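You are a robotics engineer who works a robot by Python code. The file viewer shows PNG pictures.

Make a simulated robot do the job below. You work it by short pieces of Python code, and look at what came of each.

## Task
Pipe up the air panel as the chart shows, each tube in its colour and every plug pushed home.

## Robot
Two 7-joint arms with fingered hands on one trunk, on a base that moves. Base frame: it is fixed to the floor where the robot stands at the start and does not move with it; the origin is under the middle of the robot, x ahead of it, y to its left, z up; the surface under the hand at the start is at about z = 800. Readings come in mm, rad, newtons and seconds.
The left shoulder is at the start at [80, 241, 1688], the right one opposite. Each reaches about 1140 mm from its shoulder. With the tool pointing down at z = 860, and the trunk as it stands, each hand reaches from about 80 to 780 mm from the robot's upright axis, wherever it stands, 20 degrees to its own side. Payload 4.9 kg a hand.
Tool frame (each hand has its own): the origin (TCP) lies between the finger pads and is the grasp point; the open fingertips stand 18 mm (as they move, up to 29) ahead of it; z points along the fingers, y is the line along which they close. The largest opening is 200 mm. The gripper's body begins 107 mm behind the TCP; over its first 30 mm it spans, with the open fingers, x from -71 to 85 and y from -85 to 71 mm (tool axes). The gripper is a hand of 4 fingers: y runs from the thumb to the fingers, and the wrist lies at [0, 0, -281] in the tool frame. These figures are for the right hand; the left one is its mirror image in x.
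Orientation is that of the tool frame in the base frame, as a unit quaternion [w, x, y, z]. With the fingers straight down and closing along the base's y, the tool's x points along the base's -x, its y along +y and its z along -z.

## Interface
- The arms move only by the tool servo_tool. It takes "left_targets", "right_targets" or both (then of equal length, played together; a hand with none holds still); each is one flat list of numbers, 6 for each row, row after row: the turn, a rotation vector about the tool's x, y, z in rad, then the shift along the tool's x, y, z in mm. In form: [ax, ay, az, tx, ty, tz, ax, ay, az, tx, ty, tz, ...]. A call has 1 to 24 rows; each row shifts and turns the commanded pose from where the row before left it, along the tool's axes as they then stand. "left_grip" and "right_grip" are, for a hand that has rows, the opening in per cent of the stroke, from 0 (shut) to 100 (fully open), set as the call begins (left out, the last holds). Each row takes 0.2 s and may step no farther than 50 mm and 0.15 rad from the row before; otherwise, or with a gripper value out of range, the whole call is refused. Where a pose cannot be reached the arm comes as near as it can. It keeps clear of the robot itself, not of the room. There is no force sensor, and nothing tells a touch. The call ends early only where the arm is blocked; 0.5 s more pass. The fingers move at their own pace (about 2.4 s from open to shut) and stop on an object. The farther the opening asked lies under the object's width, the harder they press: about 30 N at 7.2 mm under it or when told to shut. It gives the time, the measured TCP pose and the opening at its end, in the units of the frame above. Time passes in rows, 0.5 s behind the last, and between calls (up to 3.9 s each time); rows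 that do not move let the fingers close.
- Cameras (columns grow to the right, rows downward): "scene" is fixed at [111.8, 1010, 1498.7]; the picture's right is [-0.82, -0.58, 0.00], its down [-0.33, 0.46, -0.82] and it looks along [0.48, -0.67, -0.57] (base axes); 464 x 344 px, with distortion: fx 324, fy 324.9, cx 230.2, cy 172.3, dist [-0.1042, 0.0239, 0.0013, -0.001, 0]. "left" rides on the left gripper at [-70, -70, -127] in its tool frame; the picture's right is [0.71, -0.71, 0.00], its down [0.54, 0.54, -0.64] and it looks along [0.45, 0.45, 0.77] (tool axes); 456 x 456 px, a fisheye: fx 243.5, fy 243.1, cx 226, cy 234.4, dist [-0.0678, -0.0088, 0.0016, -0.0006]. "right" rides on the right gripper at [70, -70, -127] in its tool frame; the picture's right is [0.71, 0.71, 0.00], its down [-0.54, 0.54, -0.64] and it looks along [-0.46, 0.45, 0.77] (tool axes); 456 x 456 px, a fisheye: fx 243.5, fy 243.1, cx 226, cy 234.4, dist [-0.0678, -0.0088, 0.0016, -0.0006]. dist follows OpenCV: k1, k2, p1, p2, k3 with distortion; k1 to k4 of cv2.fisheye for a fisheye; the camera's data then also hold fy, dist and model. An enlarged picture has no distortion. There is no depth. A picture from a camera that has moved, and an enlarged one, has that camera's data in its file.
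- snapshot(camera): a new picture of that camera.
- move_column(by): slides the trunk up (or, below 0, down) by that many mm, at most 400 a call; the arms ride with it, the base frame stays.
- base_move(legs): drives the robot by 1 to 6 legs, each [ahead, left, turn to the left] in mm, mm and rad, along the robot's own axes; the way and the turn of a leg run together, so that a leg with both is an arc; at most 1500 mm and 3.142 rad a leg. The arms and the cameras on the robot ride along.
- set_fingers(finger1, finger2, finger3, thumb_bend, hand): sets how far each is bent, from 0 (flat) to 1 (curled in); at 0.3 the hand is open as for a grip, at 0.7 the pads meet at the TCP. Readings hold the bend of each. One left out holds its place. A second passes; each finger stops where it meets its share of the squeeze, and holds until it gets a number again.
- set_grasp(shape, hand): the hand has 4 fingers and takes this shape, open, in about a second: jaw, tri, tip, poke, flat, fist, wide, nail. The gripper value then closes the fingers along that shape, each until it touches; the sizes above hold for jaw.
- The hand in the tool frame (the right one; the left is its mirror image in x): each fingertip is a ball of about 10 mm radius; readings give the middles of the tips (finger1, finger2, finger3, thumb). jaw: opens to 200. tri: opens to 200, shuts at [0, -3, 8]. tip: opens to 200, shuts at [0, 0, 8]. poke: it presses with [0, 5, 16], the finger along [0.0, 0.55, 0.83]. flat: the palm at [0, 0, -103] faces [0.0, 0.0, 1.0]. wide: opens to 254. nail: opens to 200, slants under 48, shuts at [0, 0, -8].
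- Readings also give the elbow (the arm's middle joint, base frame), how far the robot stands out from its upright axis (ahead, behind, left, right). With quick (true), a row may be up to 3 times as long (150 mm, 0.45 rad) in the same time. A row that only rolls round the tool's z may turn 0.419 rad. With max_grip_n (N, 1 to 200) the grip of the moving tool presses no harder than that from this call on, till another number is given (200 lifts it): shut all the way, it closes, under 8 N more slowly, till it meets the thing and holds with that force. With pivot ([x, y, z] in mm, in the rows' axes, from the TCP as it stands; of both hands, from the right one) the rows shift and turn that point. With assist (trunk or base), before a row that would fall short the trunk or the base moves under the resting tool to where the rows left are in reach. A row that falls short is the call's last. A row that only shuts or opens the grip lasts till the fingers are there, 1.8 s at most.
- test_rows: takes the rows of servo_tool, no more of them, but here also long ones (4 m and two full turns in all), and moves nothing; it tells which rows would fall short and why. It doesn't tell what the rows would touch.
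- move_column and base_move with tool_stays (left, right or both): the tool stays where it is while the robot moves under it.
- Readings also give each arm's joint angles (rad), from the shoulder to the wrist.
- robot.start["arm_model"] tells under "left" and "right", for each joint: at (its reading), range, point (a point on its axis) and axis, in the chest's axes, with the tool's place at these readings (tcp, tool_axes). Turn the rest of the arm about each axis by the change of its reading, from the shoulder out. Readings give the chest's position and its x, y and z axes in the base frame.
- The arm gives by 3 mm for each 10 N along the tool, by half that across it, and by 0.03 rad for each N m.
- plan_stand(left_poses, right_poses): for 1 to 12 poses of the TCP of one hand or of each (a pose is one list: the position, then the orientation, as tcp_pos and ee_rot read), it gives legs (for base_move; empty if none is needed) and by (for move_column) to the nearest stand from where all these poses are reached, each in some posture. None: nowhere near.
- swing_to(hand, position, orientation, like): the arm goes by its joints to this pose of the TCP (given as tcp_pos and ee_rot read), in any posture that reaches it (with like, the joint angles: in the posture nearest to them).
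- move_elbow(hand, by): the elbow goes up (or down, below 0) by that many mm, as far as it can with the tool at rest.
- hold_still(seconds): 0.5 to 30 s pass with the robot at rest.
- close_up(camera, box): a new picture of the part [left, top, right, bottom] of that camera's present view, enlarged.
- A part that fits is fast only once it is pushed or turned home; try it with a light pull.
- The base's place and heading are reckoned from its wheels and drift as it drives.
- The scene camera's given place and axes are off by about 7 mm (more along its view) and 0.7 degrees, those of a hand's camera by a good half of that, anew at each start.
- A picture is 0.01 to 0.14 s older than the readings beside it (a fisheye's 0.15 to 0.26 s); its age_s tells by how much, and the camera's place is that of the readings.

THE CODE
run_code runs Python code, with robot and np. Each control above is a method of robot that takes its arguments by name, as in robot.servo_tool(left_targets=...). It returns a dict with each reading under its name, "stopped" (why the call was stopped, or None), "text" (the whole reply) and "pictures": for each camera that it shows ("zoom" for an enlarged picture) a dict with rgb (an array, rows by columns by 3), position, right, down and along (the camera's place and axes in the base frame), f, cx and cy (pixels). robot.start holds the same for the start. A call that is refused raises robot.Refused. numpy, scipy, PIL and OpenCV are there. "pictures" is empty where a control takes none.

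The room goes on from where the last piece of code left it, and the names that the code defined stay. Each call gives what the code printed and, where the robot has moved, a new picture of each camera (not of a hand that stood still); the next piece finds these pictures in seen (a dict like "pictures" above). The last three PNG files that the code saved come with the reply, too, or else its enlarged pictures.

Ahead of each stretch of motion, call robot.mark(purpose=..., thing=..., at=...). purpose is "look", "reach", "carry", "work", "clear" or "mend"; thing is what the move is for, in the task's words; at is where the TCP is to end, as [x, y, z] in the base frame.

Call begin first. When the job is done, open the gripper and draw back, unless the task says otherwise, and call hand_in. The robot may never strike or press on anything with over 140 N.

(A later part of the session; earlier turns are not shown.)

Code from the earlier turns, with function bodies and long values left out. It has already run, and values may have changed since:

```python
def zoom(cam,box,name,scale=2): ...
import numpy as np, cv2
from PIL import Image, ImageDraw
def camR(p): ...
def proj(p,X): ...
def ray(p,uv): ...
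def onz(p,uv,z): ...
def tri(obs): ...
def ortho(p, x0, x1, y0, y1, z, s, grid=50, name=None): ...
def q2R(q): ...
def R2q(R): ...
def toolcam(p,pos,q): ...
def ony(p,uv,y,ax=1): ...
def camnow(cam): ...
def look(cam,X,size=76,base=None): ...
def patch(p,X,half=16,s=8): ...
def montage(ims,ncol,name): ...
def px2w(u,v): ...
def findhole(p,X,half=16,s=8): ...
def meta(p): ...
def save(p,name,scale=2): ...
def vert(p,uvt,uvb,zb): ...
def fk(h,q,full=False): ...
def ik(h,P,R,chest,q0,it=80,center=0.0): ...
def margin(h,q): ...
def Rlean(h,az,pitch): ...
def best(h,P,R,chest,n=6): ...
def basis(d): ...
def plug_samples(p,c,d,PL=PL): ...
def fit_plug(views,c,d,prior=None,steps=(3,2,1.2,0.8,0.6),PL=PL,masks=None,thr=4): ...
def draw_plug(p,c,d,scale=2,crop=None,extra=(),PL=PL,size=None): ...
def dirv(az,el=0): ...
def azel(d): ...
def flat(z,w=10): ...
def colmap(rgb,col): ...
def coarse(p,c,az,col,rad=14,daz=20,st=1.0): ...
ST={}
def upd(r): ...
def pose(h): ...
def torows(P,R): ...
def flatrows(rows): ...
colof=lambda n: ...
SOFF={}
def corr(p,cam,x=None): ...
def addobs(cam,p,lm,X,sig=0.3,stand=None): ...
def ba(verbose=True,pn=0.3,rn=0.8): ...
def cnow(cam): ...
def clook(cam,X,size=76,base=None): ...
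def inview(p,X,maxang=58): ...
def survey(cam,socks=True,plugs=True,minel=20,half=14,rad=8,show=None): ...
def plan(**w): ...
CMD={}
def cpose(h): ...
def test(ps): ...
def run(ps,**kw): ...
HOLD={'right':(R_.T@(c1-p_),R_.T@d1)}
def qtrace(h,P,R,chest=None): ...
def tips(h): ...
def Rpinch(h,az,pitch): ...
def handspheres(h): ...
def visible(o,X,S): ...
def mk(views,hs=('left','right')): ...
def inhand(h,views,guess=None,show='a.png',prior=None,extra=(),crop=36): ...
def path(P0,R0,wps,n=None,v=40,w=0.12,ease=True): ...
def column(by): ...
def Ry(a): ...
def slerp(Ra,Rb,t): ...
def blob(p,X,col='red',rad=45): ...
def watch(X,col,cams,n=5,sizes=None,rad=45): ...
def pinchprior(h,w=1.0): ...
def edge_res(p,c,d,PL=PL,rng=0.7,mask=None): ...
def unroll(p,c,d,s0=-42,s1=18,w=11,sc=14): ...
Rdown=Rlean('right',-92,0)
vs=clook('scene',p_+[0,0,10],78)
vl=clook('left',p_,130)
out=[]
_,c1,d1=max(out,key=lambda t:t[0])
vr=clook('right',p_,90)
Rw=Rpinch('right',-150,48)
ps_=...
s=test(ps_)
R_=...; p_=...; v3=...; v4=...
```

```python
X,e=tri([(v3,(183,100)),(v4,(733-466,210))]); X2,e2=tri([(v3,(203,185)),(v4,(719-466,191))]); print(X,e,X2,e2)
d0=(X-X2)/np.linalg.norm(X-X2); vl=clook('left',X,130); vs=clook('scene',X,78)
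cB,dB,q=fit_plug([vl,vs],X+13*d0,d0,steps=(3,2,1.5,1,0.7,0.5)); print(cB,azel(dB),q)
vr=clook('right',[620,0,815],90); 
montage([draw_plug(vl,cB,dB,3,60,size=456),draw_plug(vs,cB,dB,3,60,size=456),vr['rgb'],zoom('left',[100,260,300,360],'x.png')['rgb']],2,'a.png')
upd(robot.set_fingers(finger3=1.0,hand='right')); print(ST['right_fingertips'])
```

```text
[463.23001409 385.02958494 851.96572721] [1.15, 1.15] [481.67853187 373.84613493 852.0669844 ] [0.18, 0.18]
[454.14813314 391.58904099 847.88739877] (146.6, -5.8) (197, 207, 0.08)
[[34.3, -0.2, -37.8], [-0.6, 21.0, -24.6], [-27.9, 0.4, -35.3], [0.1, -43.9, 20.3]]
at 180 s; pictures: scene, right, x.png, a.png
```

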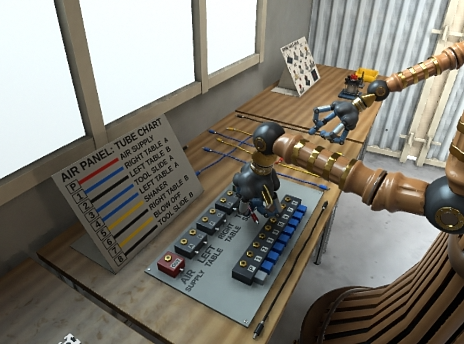

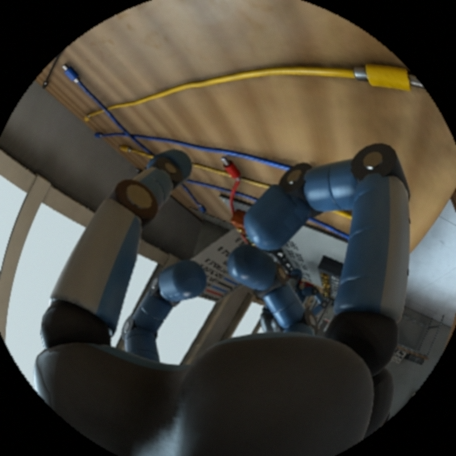

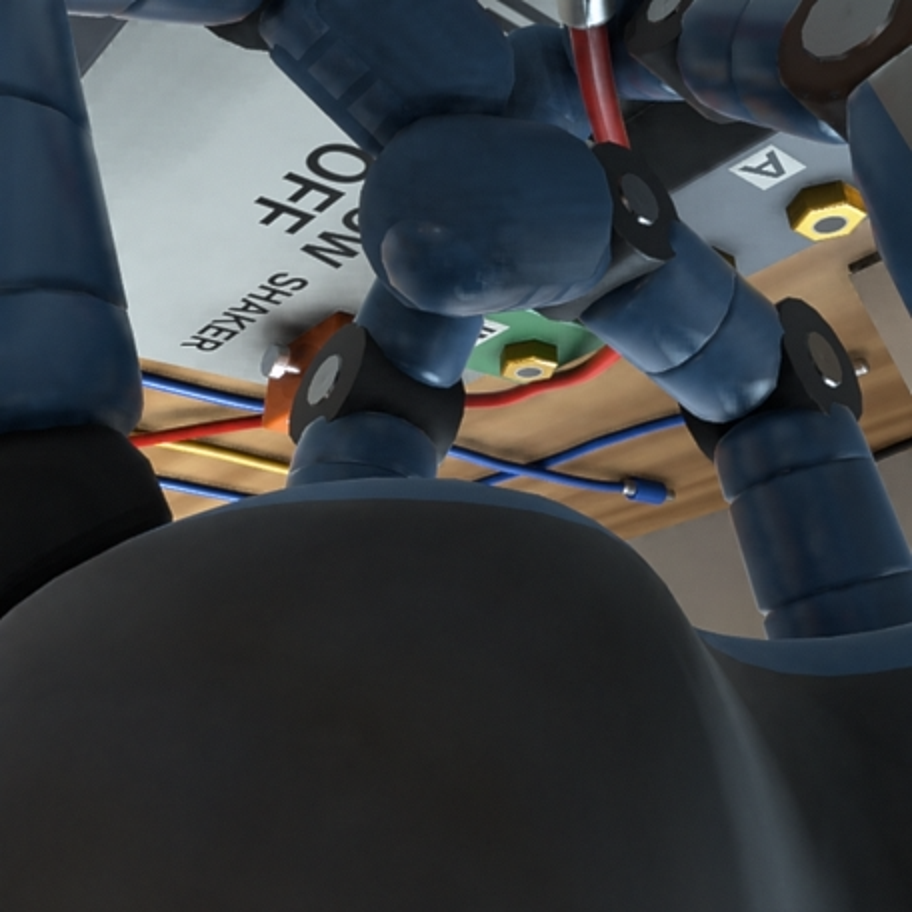

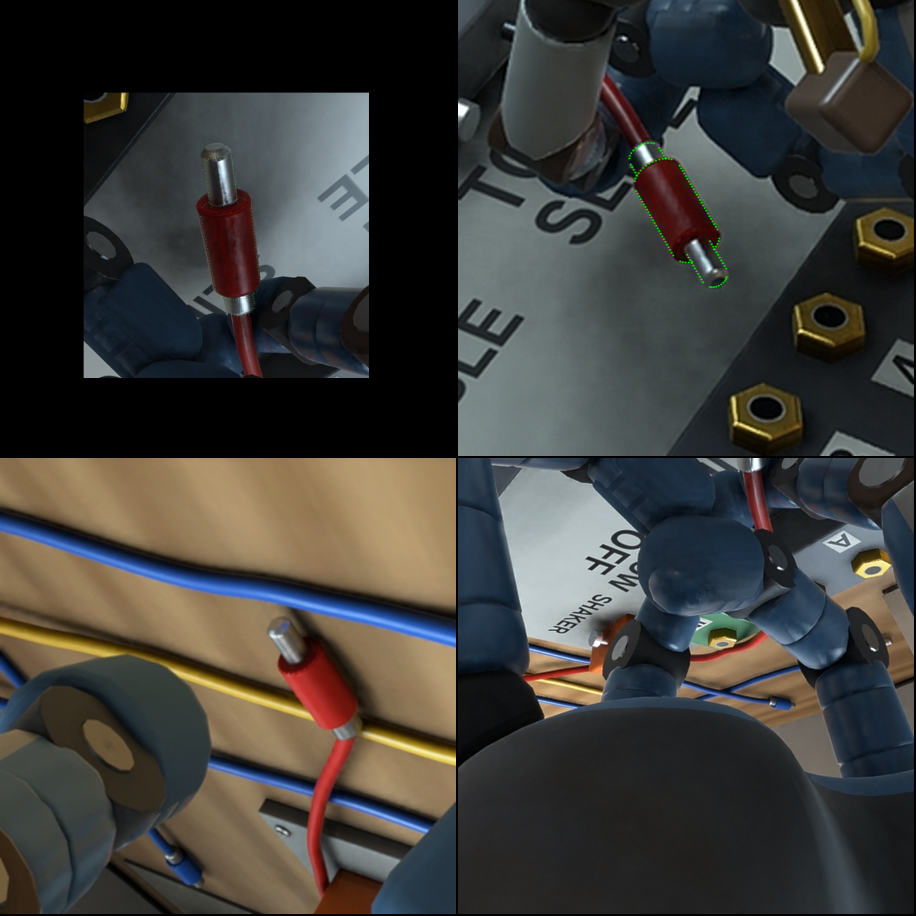

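```python
P_,R_=cpose('left')
robot.mark(purpose='clear',thing='red tube',at=[510,340,960])
run(plan(left=[(P_+[6,0,-10],R_)]))
upd(robot.set_fingers(finger2=0.61,thumb_bend=0.595,hand='left'))
upd(robot.hold_still(seconds=0.6))
print(ST['left_fingertips'],ST['right_fingertips'])
p_,R_=pose('left'); v3=clook('left',p_,150); v4=clook('scene',p_,100)
montage([v3['rgb'],v4['rgb']],2,'a.png')
```

```text
left at [506.4 364.1 840.7] err [ 0.4 -0.9  0.7] [ 1. -1.  5.] q [0.017, -0.173, -0.115, 1.78, 0.028, -1.384, -1.396] t 180.8
[[-34.1, -0.1, -38.3], [0.5, 22.2, 5.6], [-26.5, -1.0, -56.4], [0.2, -28.4, 8.2]] [[34.3, -0.2, -37.8], [0.0, 29.4, -10.2], [-10.7, 0.2, -30.1], [0.0, -67.5, 19.8]]
at 185 s; pictures: scene, right, left, a.png
```

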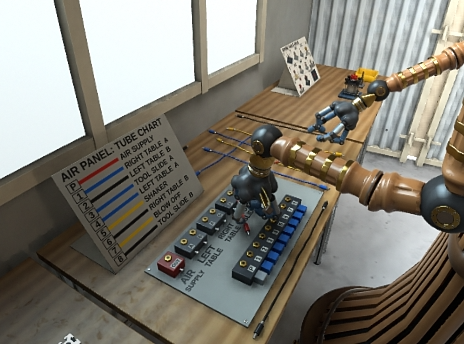

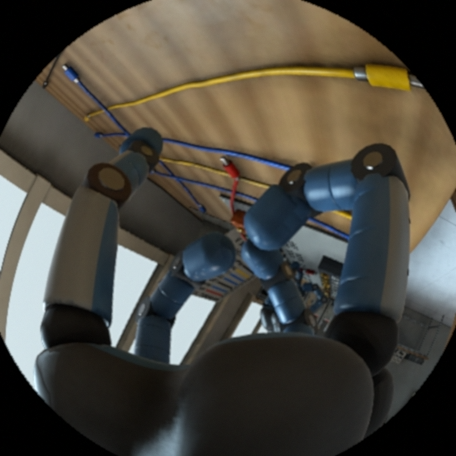

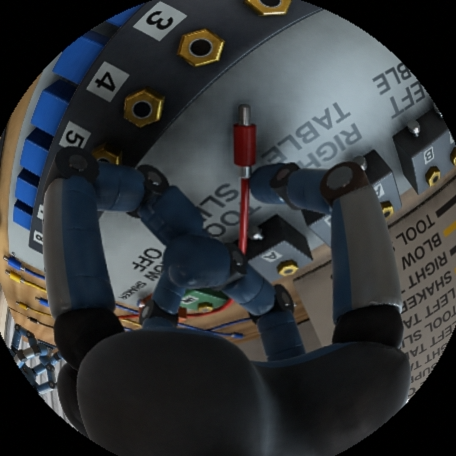

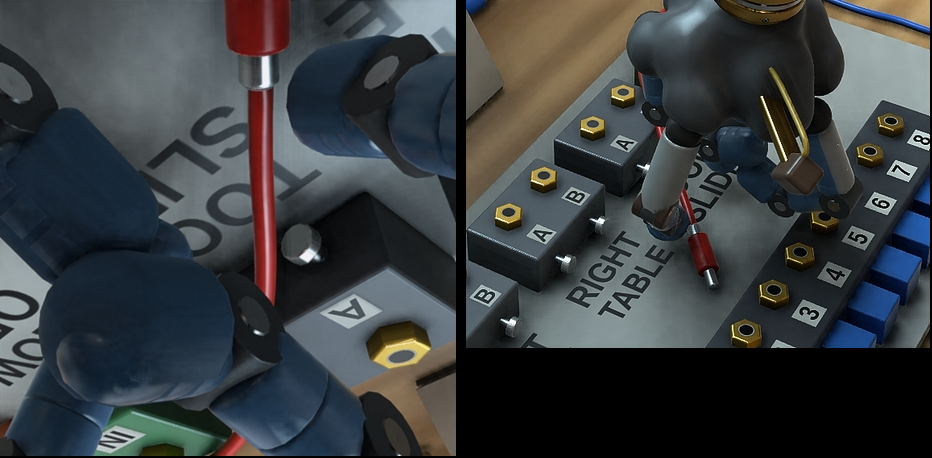

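```python
robot.mark(purpose='reach',thing='red tube plug',at=[620,-20,810])
ps_=plan(left=[((510,350,930),Rpinch('left',-165,10)),((570,150,1060),Rlean('left',-115,-5))],v=32); s=test(ps_); print(s)
if 'every row' in s:
    run(ps_,max_grip_n=12)
    upd(robot.move_column(by=-120,tool_stays='right')); CMD['left']=(CMD['left'][0]+[0,0,-120],CMD['left'][1])
    print(ST['left_tcp_pos'],ST['right_tcp_pos'],ST['chest position'],ST['right_fingertips'],ST['left_fingertips'])
    vr=clook('right',[620,-10,810],90); X=onz(vr,blob(vr,np.array([620,-10,810.]),rad=70)[0],807); print(X)
    vl=clook('left',X,90); vs=clook('scene',X,78)
    c,d,sc=coarse(vl,X+13*dirv(-110),-110,'red',daz=32); c,d,q=fit_plug([vl,vr],c,d,steps=(3,2,1.5,1,0.7)); print(c,azel(d),q,sc)
    montage([draw_plug(v,c,d,3,55,size=400) for v in (vl,vr,vs)],3,'a.png')
```

```text
every row is in reach
left at [ 570.3  150.3 1059.6] err [ 0.3  0.3 -0.4] [7. 5. 2.] q [0.113, 0.431, -0.757, 1.728, 0.415, -2.005, 0.351] t 189.4
[571.8, 151.5, 940.8] [490.9, -130.8, 905.1] [-8.1, 186.9, 1469.4] [[34.0, -0.2, -38.2], [0.2, 47.2, 6.9], [26.1, 0.1, -56.4], [0.0, -67.5, 19.8]] [[-34.1, -0.1, -38.3], [-0.1, 32.6, 7.4], [-26.5, -1.0, -56.4], [0.1, -32.3, 5.6]]
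[588.95283649  -9.46347353 807.        ]
[584.6644869  -30.35648397 807.17972709] (-79.6, -2.2) (196, 205, 0.05) 1.71
at 192 s; pictures: scene, left, a.png
```

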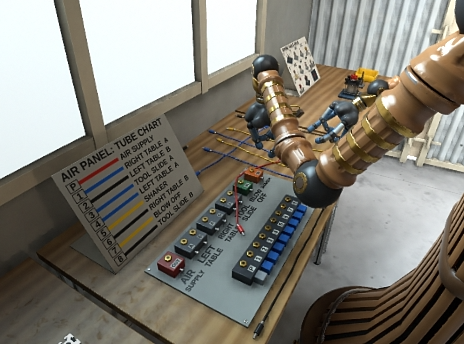

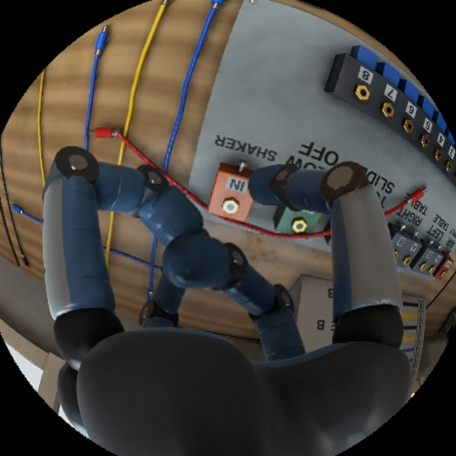

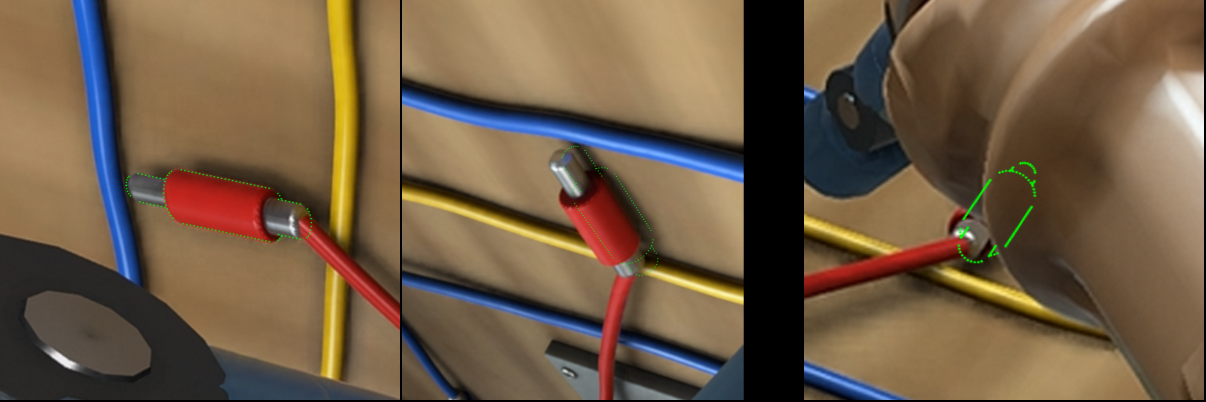

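```python
survey('left',plugs=False,half=14); survey('right',plugs=False,minel=8,half=20)
for n in ('y2_near','y2_far','bC_near','bC_far','y1_near','bB_near'): pass
ba()
vl=clook('left',X,90); vr=clook('right',X,90)
c,d,q=fit_plug([vl],c,d,flat(SOFF['zt']+6.9,3),steps=(3,2,1.5,1,0.7)); print(c,azel(d),q)
c2,d2,q=fit_plug([vl],c,d,None,steps=(1.5,1,0.7)); print(c2,azel(d2),q)
c3,d3,q=fit_plug([vr],c,d,None,steps=(4,3,2,1.5,1,0.7)); print(c3,azel(d3),q)
print(tri([(vl,proj(vl,c)),(vr,proj(vr,c3))]))
```

```text
left [('4', -2.4, -1.8), ('5', -2.4, -1.7), ('6', -2.5, -1.6), ('7', -2.5, -1.7), ('8', -2.5, -1.6), ('AIR', -2.3, 0.2), ('LTB', -2.4, -0.4), ('RTA', -2.3, -0.5), ('BLOW', -2.5, -1.2)]
right []
scene [-4.5  1.2 -3.4  4.4  5.8 -8.7] sd [1.4 1.1 1.2 0.9 1.1 1. ]
left [-1.3  1.8 -1.5 -2.1  1.3 -2.6] sd [0.5 0.8 0.8 1.3 1.5 1.3]
right [2.  1.2 0.9 0.4 3.1 0.4] sd [0.9 0.9 0.8 1.8 1.6 1.4]
table 799.1 0.9 sock 844.3 stands [-0.7 -1.2  0.4]
res rms 0.19 [('scene', 'T:y1_near', 0.7), ('left', 'T:bC_far', 0.5), ('right', '1', 0.4), ('left', 'T:k1_L', 0.4)]
pose dev [0.6  0.39 0.48 3.62 2.07 2.01]
[586.46294698 -30.4010181  805.97944125] (-80.6, 1.7) (119, 121, 0.05)
[587.37906468 -31.85261309 803.71368667] (-81.2, 4.2) (121, 122, 0.06)
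[583.87052895 -38.65855505 811.61871907] (-76.3, -5.4) (105, 110, 0.08)
(array([587.84769921, -30.96725024, 806.85525436]), [1.73, 1.73])
at 192 s; pictures: 711_zoom.png, 713_zoom.png, 715_zoom.png
```

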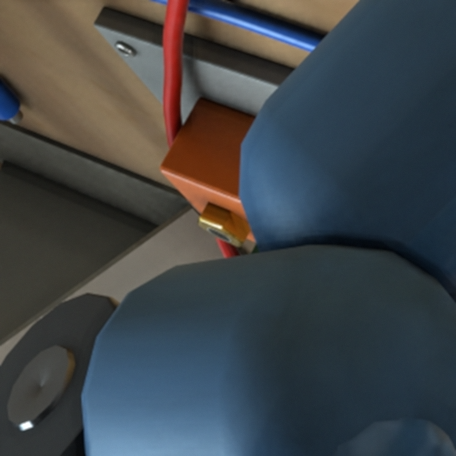

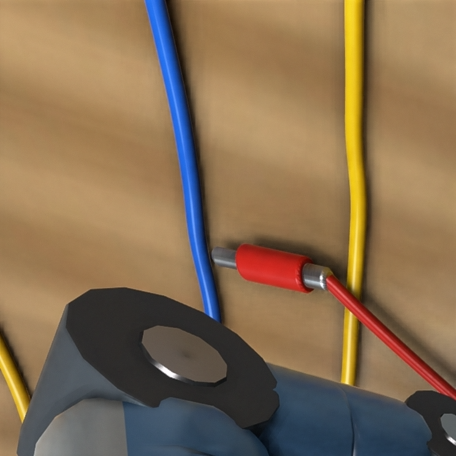

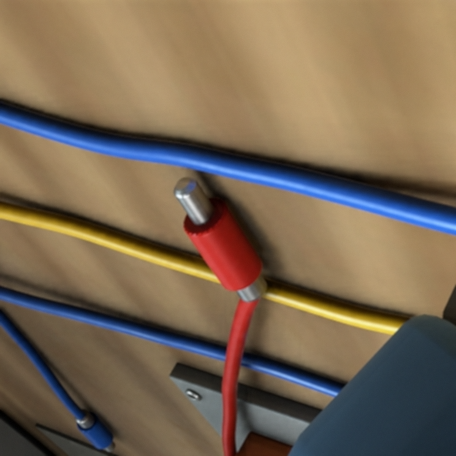

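```python
G=np.array([0,0,6.3]); az=azel(d)[0]
Rg=Rpinch('left',az,0); Gw=c-14*d; Gw[2]=811.0; Pg=Gw-Rg@G
upd(robot.set_fingers(finger2=0.655,thumb_bend=0.64,hand='left'))
upd(robot.set_fingers(finger2=0.62,thumb_bend=0.60,hand='right'))
ps_=plan(left=[(Pg+[0,25,85],Rg),(Pg+[0,0,22],Rg)],v=24); s=test(ps_); print(s)
if 'every row' in s:
    run(ps_); print(ST['left_fingertips'],ST['right_fingertips'],tips('left').round(1))
    vl=clook('left',Gw,110); vr=clook('right',Gw,90)
    c,d,q=fit_plug([vl],c,d,flat(SOFF['zt']+6.9,3),steps=(3,2,1.5,1,0.7),masks=mk([vl])); print(c,azel(d),q)
    montage([draw_plug(v,c,d,3,55,size=500) for v in (vl,vr)],2,'a.png')
```

```text
every row is in reach
left at [583.1 -14.5 837.5] err [-0.5  2.2 -1.8] [ 4. -1. -2.] q [-0.328, 0.574, -0.696, 1.232, 0.276, -1.651, 1.138] t 196.8
[[-34.1, -0.1, -38.3], [0.3, 22.7, 8.6], [-26.5, -1.0, -56.4], [0.5, -20.9, 5.2]] [[34.0, -0.2, -38.2], [-0.4, 30.2, 7.9], [26.1, 0.1, -56.4], [-0.3, -63.5, 18.6]] [[606.1 -10.4 830.9]
 [562.9 -17.3 830.5]]
[587.28432323 -29.27657316 806.10963338] (-81.9, -0.3) (91, 99, 0.11)
at 197 s; pictures: scene, right, left, a.png
```

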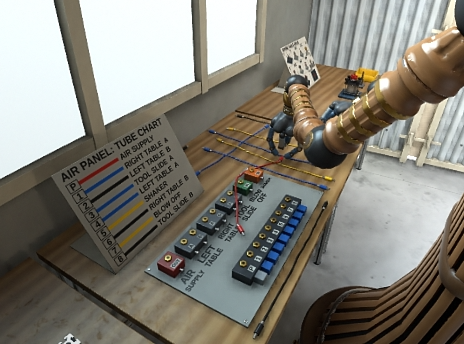

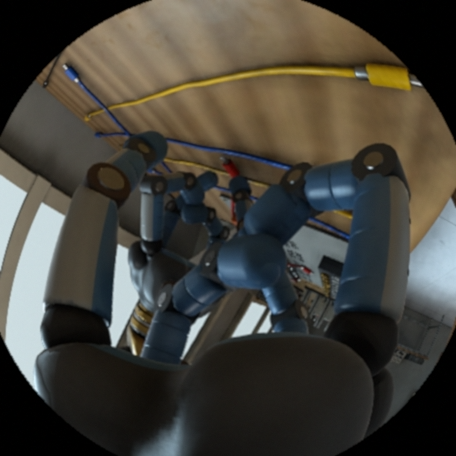

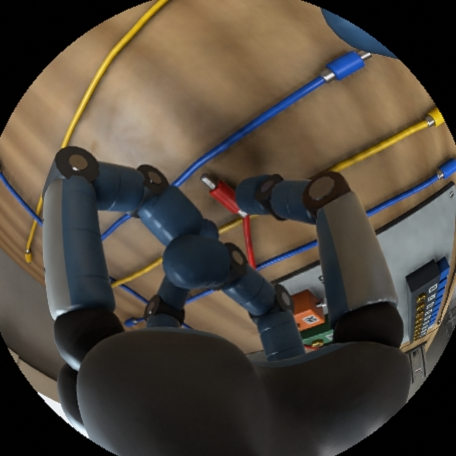

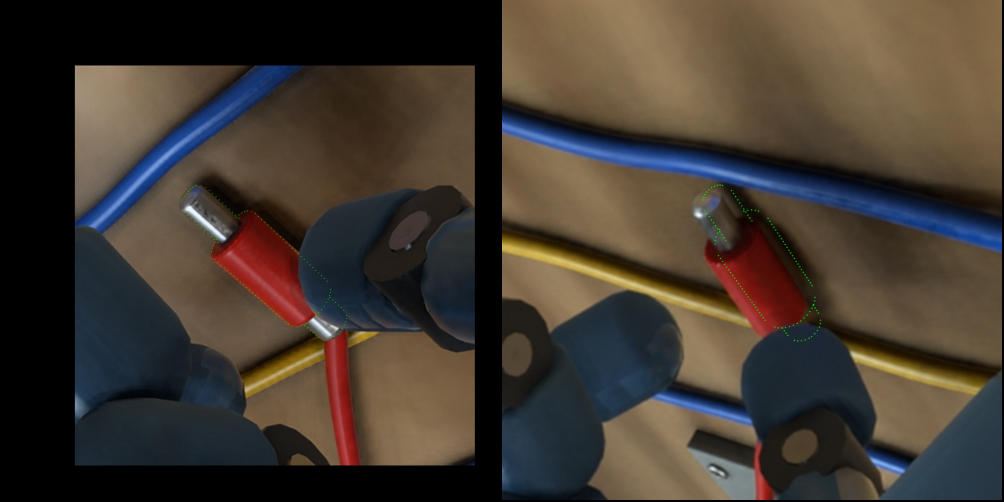

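```python
az=azel(d)[0]; Rg=Rpinch('left',az,0); Gw=c-14*d; Gw[2]=810.3; Pg=Gw-Rg@np.array([0,0.9,6.9])
err=np.array([-0.5,1.8,-1.3])
robot.mark(purpose='reach',thing='red tube plug',at=Pg.tolist())
run(plan(left=[(Pg-err,Rg)],v=9),max_grip_n=10); print(ST['left_fingertips'],tips('left').round(1),Gw,ST['right_fingertips'],ST['right_bend'])
p_,R_=pose('left'); vl=clook('left',Gw,110); vr=clook('right',Gw,90)
ct,dt=inhand('left',[vl],(R_.T@(c-p_),R_.T@d),prior=flat(SOFF['zt']+6.9,1),show=None)
montage([draw_plug(v,p_+R_@ct,R_@dt,3,45,size=500) for v in (vl,vr)],2,'a.png')
```

```text
left at [586.  -15.5 818.4] err [1.7 1.9 0. ] [ 5.  2. -1.] q [-0.335, 0.572, -0.698, 1.187, 0.278, -1.604, 1.11] t 197.8
[[-34.1, -0.1, -38.3], [0.3, 22.7, 8.6], [-26.5, -1.0, -56.4], [0.5, -20.9, 5.2]] [[609.1 -11.9 811.8]
 [565.7 -17.8 811.4]] [585.31746143 -15.41562989 810.3       ] [[34.0, -0.2, -38.2], [-0.4, 30.2, 7.9], [26.1, 0.1, -56.4], [-0.3, -63.5, 18.6]] [0.75, 0.62, 1.0, 0.31]
plug [585.8 -29.5 805.7] (-80.3, -3.4) (106, 106, 0.12) tool [-13.9  -3.3  12.4] [-0.998  0.024  0.057] grip s 14.5 offline [ 0.2 -4.5  4.7] tipdist 43.7
at 198 s; pictures: scene, left, a.png
```

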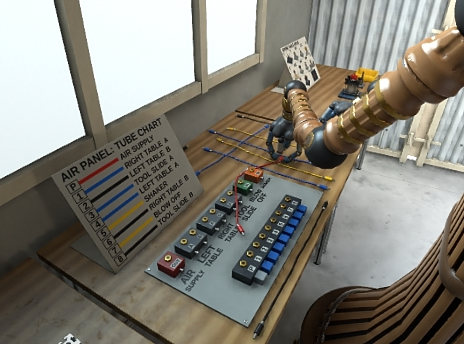

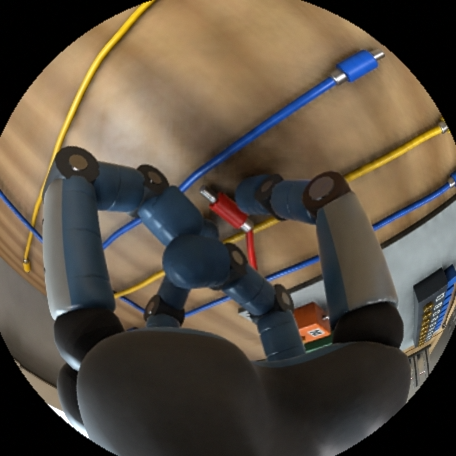

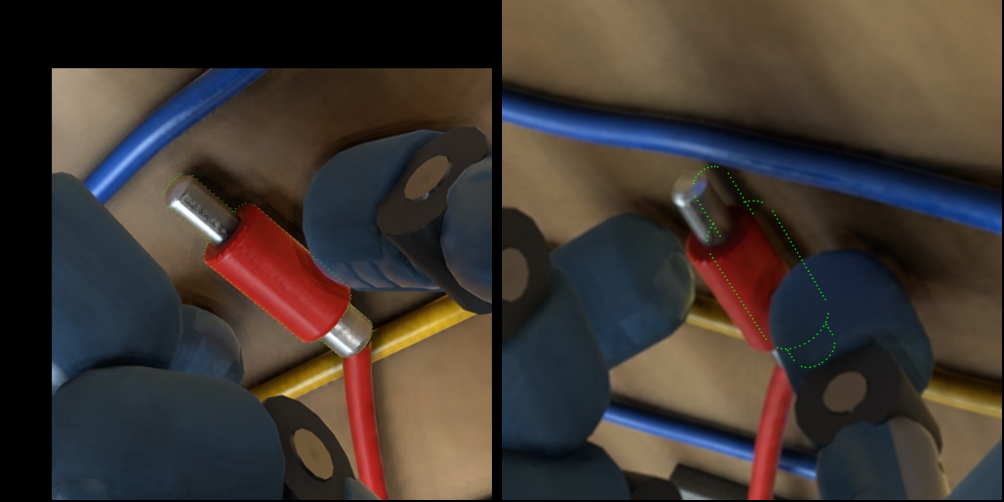

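```python
P_,R_=cpose('left')
run(plan(left=[(P_+[-2,-0.5,-1.0],R_)])); print(ST['left_fingertips'],tips('left').round(1))
upd(robot.set_fingers(finger2=0.76,thumb_bend=0.72,hand='left')); print(ST['left_fingertips'],ST['left_bend'])
upd(robot.hold_still(seconds=0.7)); print(ST['left_fingertips'],ST['left_bend'],tips('left').round(1))
p_,R_=pose('left'); vl=clook('left',Gw,110); vr=clook('right',Gw,90)
ct,dt=inhand('left',[vl],(ct+[0,3,0],dt),show=None)
montage([draw_plug(v,p_+R_@ct,R_@dt,3,45,size=500) for v in (vl,vr)],2,'a.png')
```

```text
left at [584.  -15.8 817.9] err [1.7 2.1 0.5] [ 5.  2. -4.] q [-0.335, 0.569, -0.698, 1.19, 0.276, -1.604, 1.114] t 198.5
[[-34.1, -0.1, -38.3], [0.3, 22.7, 8.6], [-26.5, -1.0, -56.4], [0.7, -19.0, 4.0]] [[607.1 -12.3 811.3]
 [565.5 -17.6 812.3]]
[[-34.1, -0.1, -38.3], [-0.5, 20.2, 8.3], [-26.5, -1.0, -56.4], [0.7, -7.9, 7.0]] [0.75, 0.66, 1.0, 0.7]
[[-34.1, -0.1, -38.3], [0.2, 24.2, 9.2], [-26.5, -1.0, -56.4], [1.1, -3.4, 3.8]] [0.75, 0.64, 1.0, 0.74] [[606.7 -12.5 810.8]
 [578.9 -15.4 813.8]]
plug [591.7 -30.8 794.8] (-47.8, -30.4) (22, 22, 0.06) tool [-16.    5.5  23.6] [-0.714  0.441  0.543] grip s 19.0 offline [ -3.1 -13.3   6.8] tipdist 28.1
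at 201 s; pictures: scene, left, a.png
```

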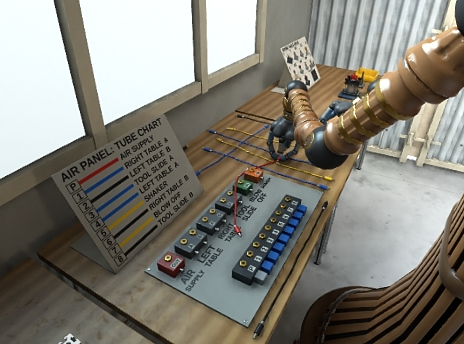

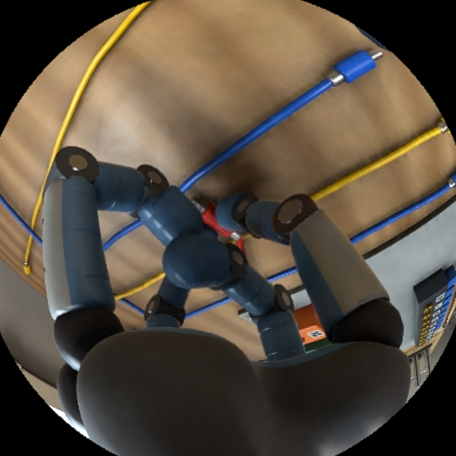

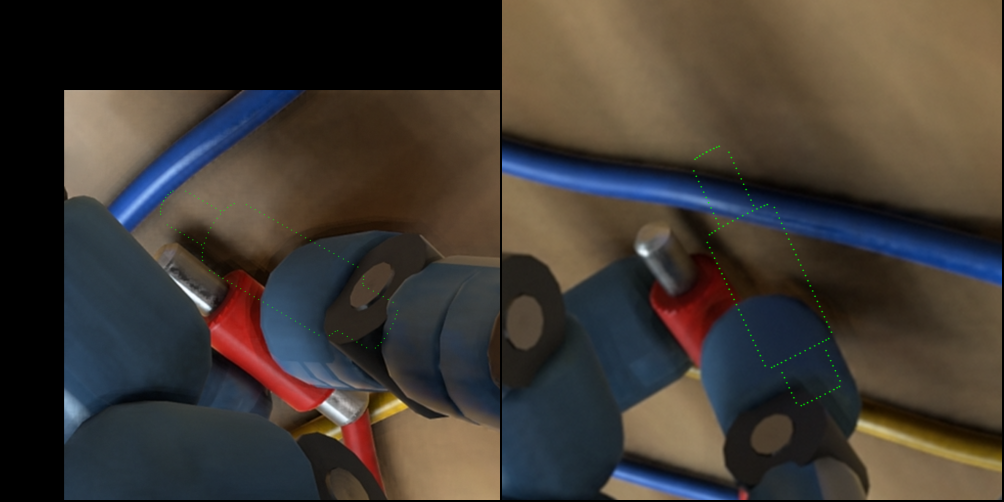

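```python
T=np.array(ST['left_fingertips'])[[1,3]]; mid=T.mean(0); d0=np.array([-1,0,0.]); 
for o in (2,5):
    ct,dt=inhand('left',[vl],(mid+14*d0+[0,-1.5,o],d0),show=None)
montage([draw_plug(v,p_+R_@ct,R_@dt,3,45,size=500) for v in (vl,vr)],2,'a.png')
```

```text
plug [593.9 -27.9 808.6] (-81.4, -1.4) (66, 67, 0.08) tool [-13.4   9.3  10. ] [-1.     0.011  0.021] grip s 14.1 offline [ 0.1 -1.3  3.2] tipdist 28.1
plug [593.9 -27.9 808.7] (-81.5, -1.2) (67, 67, 0.06) tool [-13.4   9.2  10. ] [-1.     0.009  0.018] grip s 14.1 offline [ 0.  -1.3  3.2] tipdist 28.1
at 201 s; pictures: a.png
```

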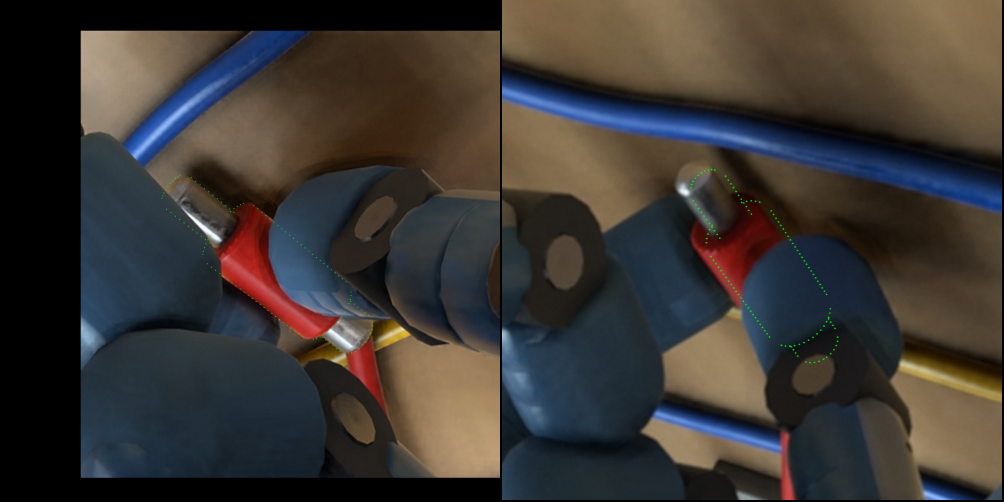

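```python
def about(h,pt_tool,wps,k=6):
    """waypoints for a tool point: list of (world point, R) -> dense TCP waypoints"""
    P0,R0=cpose(h); X0=P0+R0@pt_tool; out=[]
    for X1,R1 in wps:
        for t in np.linspace(0,1,k+1)[1:]:
            Rt=slerp(R0,R1,t); out.append((X0+(np.array(X1)-X0)*t-Rt@pt_tool,Rt))
        X0,R0=np.array(X1),R1
    return out
P_,R_=cpose('left'); X0=P_+R_@mid; R1=Rpinch('left',-72,-49)
ps_=plan(left=about('left',mid,[(X0+[0,0,1.2],R1)]),wr=0.09); s=test(ps_); print(len(ps_['left'][0]),s)
if 'every row' in s:
    robot.mark(purpose='carry',thing='red tube plug (slant the grip)',at=ps_['left'][0][-1].tolist())
    run(ps_); print(ST['left_fingertips'],tips('left').round(1))
    p_,R_=pose('left'); vl=clook('left',X0,110); vr=clook('right',X0,90); T=np.array(ST['left_fingertips'])[[1,3]]; mid=T.mean(0)
    for al in (50,60,70):
        d0=np.array([-np.sin(np.radians(al)),0,np.cos(np.radians(al))]); ct,dt=inhand('left',[vl],(mid+14*d0+[2,-1.3,2.5],d0),show=None)
    montage([draw_plug(v,p_+R_@ct,R_@dt,3,45,size=500) for v in (vl,vr)],2,'a.png')
```

```text
12 every row is in reach
left at [583.  -13.2 818.2] err [1.5 2.3 1. ] [ 2.  5. -1.] q [-0.045, 0.094, -0.532, 1.536, 0.585, -0.918, 0.756] t 203.4
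[[-34.1, -0.1, -38.3], [-0.9, 21.2, 8.7], [-26.5, -1.0, -56.4], [0.1, -0.9, 3.7]] [[605.6 -11.9 814.3]
 [583.3 -16.  815.6]]
plug [595.3 -28.5 820.8] (-78.0, 25.5) (37, 39, 0.1) tool [-14.1   5.9  12.6] [-0.915 -0.129  0.382] grip s 15.6 offline [ 0.5 -2.3  0.5] tipdist 22.7
plug [596.5 -29.  819.6] (-77.4, 25.6) (41, 43, 0.12) tool [-13.7   6.8  14.1] [-0.917 -0.12   0.382] grip s 15.6 offline [ 1.  -1.5  2. ] tipdist 22.7
plug [586.5 -20.6 831.2] (-84.8, 49.7) (45, 46, 0.1) tool [-15.1   1.3  -2.3] [-0.989 -0.142 -0.04 ] grip s 16.1 offline [ 1.3 -6.6 -7.9] tipdist 22.7
at 203 s; pictures: scene, left, a.png
```

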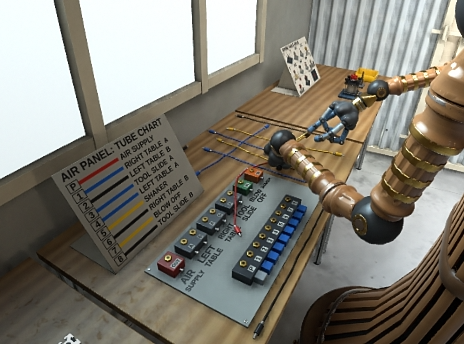

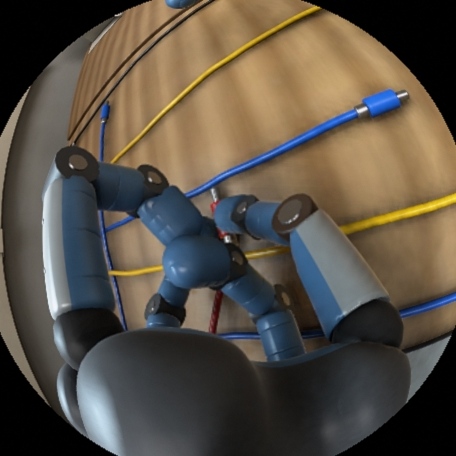

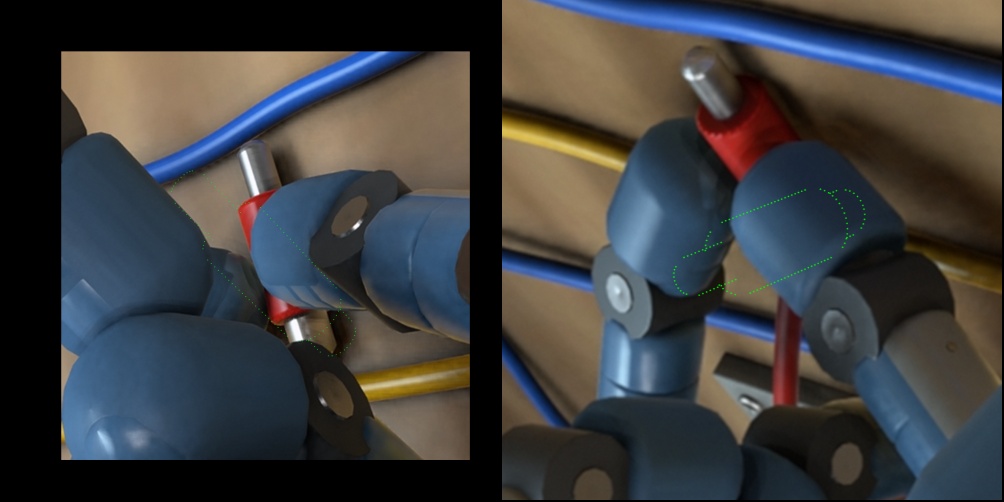

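```python
import os
s=open('helper.py').read()
j=s.index('for a in np.arange(',7300); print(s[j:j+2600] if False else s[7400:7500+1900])
pL=cnow('left'); pS=cnow('scene'); pR=cnow('right')
montage([cv2.resize(pL['rgb'],None,fx=1.4,fy=1.4),cv2.resize(pR['rgb'],None,fx=1.4,fy=1.4)],2,'a.png')
Image.fromarray(cv2.resize(pS['rgb'],None,fx=2.5,fy=2.5,interpolation=cv2.INTER_CUBIC)).save('b.png')
p_,R_=pose('left'); zl=clook('left',p_+R_@np.array([0,8,10.]),150)
Image.fromarray(cv2.resize(zl['rgb'],None,fx=2,fy=2,interpolation=cv2.INTER_CUBIC)).save('c.png')
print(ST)
```

```text
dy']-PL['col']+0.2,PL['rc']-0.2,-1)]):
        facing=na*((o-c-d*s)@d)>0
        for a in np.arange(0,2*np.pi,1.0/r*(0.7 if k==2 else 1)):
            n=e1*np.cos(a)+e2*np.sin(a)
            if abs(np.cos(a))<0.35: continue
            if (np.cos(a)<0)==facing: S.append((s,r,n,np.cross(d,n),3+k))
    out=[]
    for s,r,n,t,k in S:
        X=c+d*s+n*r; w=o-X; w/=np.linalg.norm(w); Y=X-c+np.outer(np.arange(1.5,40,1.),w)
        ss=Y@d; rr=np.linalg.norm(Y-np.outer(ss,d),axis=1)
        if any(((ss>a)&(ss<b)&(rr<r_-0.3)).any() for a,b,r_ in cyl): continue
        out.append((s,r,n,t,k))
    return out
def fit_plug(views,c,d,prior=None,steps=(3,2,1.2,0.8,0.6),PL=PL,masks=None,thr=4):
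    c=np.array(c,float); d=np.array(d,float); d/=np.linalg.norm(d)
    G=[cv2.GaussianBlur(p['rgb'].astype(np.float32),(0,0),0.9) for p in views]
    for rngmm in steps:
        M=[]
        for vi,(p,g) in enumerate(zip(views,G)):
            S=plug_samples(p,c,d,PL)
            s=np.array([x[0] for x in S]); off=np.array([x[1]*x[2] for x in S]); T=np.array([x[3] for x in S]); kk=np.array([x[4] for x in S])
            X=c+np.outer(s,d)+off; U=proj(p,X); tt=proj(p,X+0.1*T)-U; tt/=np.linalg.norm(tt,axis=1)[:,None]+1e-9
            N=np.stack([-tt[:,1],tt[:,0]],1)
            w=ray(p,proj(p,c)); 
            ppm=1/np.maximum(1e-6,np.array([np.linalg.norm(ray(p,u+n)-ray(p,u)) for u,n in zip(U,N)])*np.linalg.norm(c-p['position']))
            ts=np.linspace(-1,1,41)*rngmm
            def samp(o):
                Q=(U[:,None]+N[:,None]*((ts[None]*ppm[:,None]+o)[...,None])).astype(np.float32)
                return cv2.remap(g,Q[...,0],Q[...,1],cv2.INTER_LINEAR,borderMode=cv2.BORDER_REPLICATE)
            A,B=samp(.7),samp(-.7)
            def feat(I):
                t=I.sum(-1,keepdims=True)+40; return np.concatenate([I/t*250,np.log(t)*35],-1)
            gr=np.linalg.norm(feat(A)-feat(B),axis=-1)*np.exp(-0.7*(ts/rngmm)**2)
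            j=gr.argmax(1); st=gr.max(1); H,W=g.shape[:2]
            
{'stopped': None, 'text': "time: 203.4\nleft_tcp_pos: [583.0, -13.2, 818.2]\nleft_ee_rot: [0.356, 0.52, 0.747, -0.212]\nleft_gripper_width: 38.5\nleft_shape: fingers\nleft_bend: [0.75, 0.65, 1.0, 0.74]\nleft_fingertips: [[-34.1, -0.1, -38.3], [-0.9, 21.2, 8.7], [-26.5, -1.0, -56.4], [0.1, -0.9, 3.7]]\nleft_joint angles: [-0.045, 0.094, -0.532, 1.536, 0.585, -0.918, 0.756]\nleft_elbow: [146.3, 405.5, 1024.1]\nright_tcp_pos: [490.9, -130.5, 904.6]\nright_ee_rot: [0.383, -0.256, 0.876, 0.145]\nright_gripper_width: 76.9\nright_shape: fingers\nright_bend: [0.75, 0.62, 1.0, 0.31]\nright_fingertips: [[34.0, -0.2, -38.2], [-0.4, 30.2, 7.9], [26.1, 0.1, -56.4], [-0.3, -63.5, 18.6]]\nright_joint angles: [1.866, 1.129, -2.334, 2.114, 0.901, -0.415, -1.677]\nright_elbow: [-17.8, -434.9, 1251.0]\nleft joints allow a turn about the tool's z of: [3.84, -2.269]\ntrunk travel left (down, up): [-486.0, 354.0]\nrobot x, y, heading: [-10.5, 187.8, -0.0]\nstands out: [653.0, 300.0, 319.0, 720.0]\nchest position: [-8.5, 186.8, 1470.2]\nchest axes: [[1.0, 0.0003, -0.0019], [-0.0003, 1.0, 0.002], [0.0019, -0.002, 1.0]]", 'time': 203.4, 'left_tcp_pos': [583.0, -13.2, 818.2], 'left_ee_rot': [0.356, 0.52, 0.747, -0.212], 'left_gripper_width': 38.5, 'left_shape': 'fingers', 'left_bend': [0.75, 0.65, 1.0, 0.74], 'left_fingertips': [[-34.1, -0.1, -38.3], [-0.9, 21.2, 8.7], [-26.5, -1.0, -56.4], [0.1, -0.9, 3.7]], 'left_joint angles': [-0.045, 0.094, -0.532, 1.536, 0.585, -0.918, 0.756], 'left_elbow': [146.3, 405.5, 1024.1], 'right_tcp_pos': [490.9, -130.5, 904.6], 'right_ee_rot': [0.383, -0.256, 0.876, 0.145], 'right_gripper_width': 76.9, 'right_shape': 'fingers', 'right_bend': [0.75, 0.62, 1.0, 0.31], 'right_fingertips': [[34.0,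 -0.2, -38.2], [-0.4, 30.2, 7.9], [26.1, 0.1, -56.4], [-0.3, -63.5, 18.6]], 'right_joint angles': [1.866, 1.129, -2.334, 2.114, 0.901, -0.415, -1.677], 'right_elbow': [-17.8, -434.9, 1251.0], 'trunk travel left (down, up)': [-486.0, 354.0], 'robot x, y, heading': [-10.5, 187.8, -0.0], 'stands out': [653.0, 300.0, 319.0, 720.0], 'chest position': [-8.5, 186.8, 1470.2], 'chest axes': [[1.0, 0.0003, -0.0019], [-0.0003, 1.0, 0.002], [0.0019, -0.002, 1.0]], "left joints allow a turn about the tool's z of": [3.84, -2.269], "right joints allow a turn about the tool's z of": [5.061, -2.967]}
at 203 s; pictures: a.png, b.png, c.png
```

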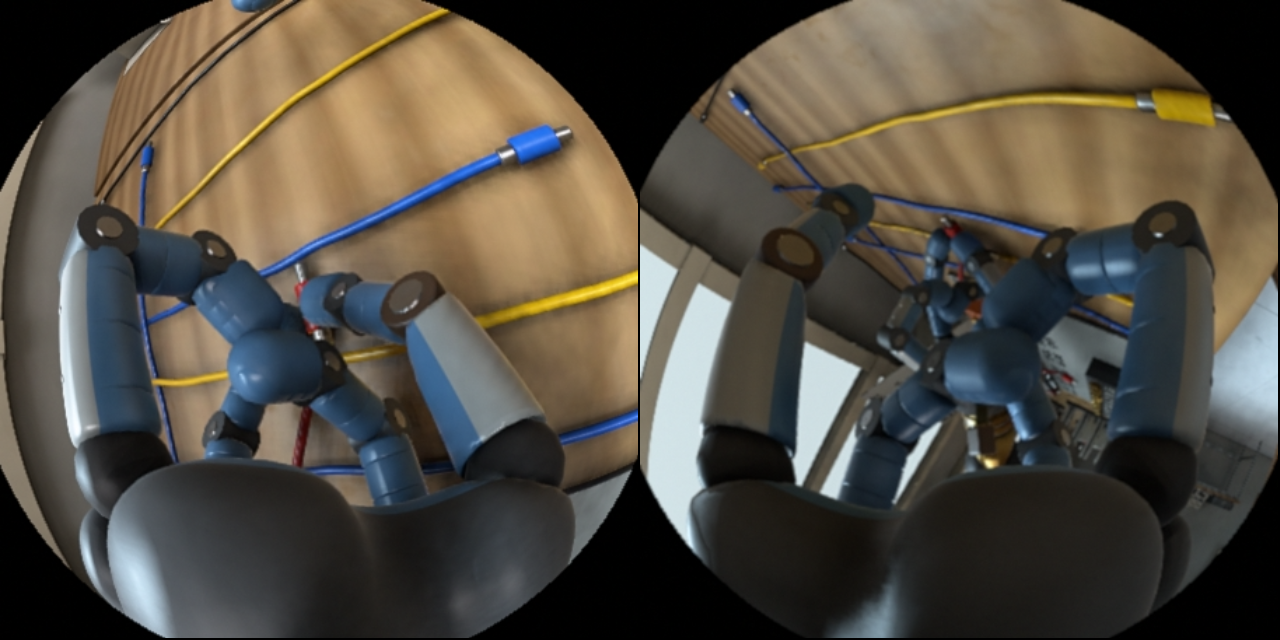

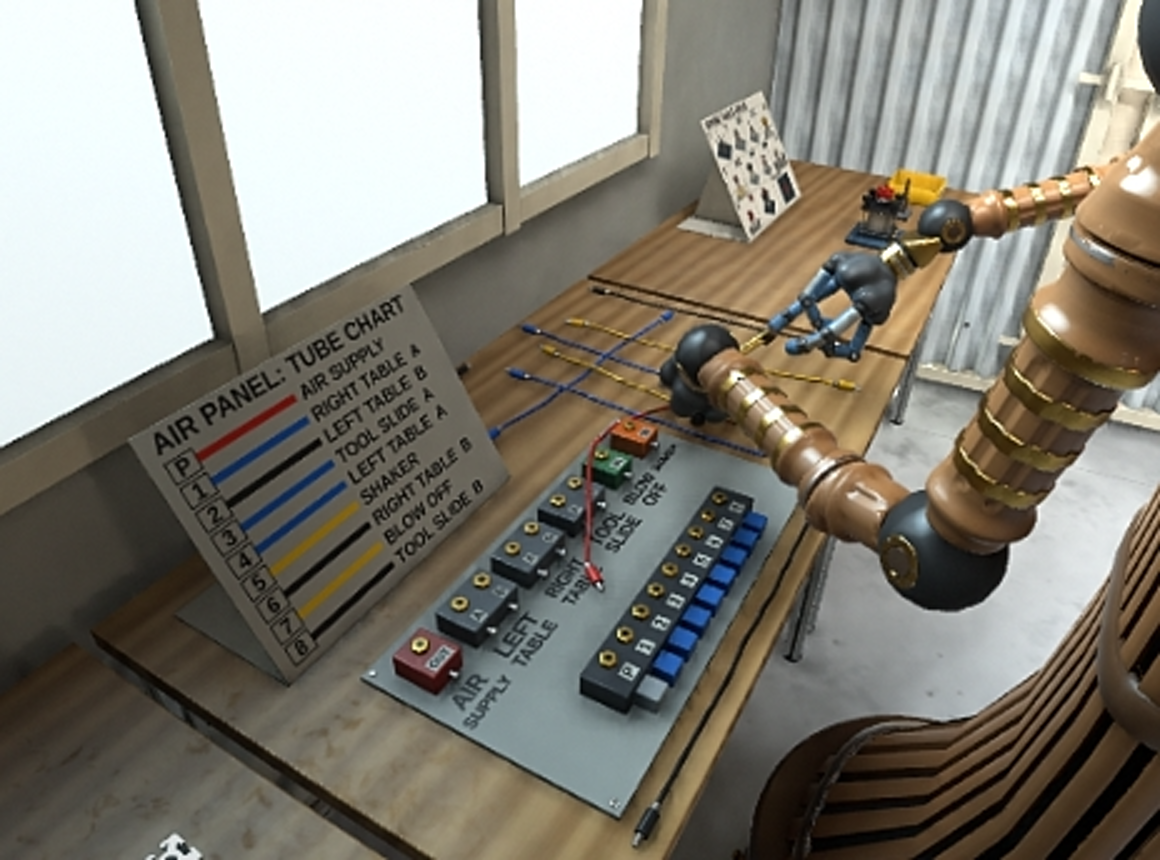

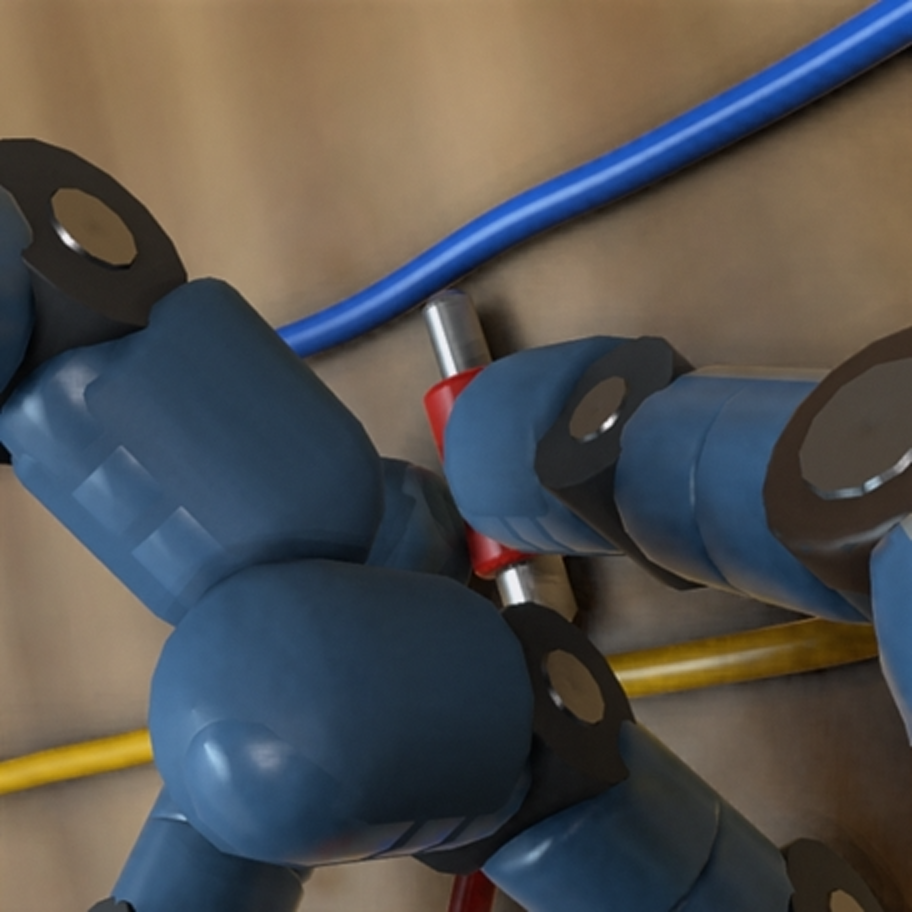

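```python
X=np.array([592,-20,810.])
zr=clook('right',X,76)
print(tips('left'))
# pin tip, from left picture
Xp=onz(zl,(447/2,297/2),806); Xc=onz(zl,(520/2,590/2),809); print(Xp,Xc,np.linalg.norm(Xp-Xc))
d=(Xp-Xc)/np.linalg.norm(Xp-Xc); c=Xp-13*d
c1,d1,q=fit_plug([zl,zr],c,d,masks=mk([zl,zr])); print(c1,azel(d1),q)
p_,R_=pose('left'); ct,dt=R_.T@(c1-p_),R_.T@d1; T=np.array(ST['left_fingertips'])[[1,3]]; v=ct-T.mean(0); print(ct,dt,v@dt,v-(v@dt)*dt)
montage([draw_plug(v,c1,d1,3,40,size=600,extra=tips('left')) for v in (zl,zr)],2,'a.png')
```

```text
[[605.56213687 -11.90877772 814.29836895]
 [583.29647111 -16.01139869 815.64693472]]
[595.90832501 -42.1701782  806.        ] [590.64335538  -0.97061426 809.        ] 41.642814194302325
[590.54492537 -28.58731806 811.30315614] (-83.3, 1.1) (84, 91, 0.1)
[-5.99501757  0.94712395 17.44776867] [-0.6604219  -0.25675379  0.70563475] 13.994761881088278 [ 3.64742972 -5.60966793  1.37257837]
at 203 s; pictures: a.png
```

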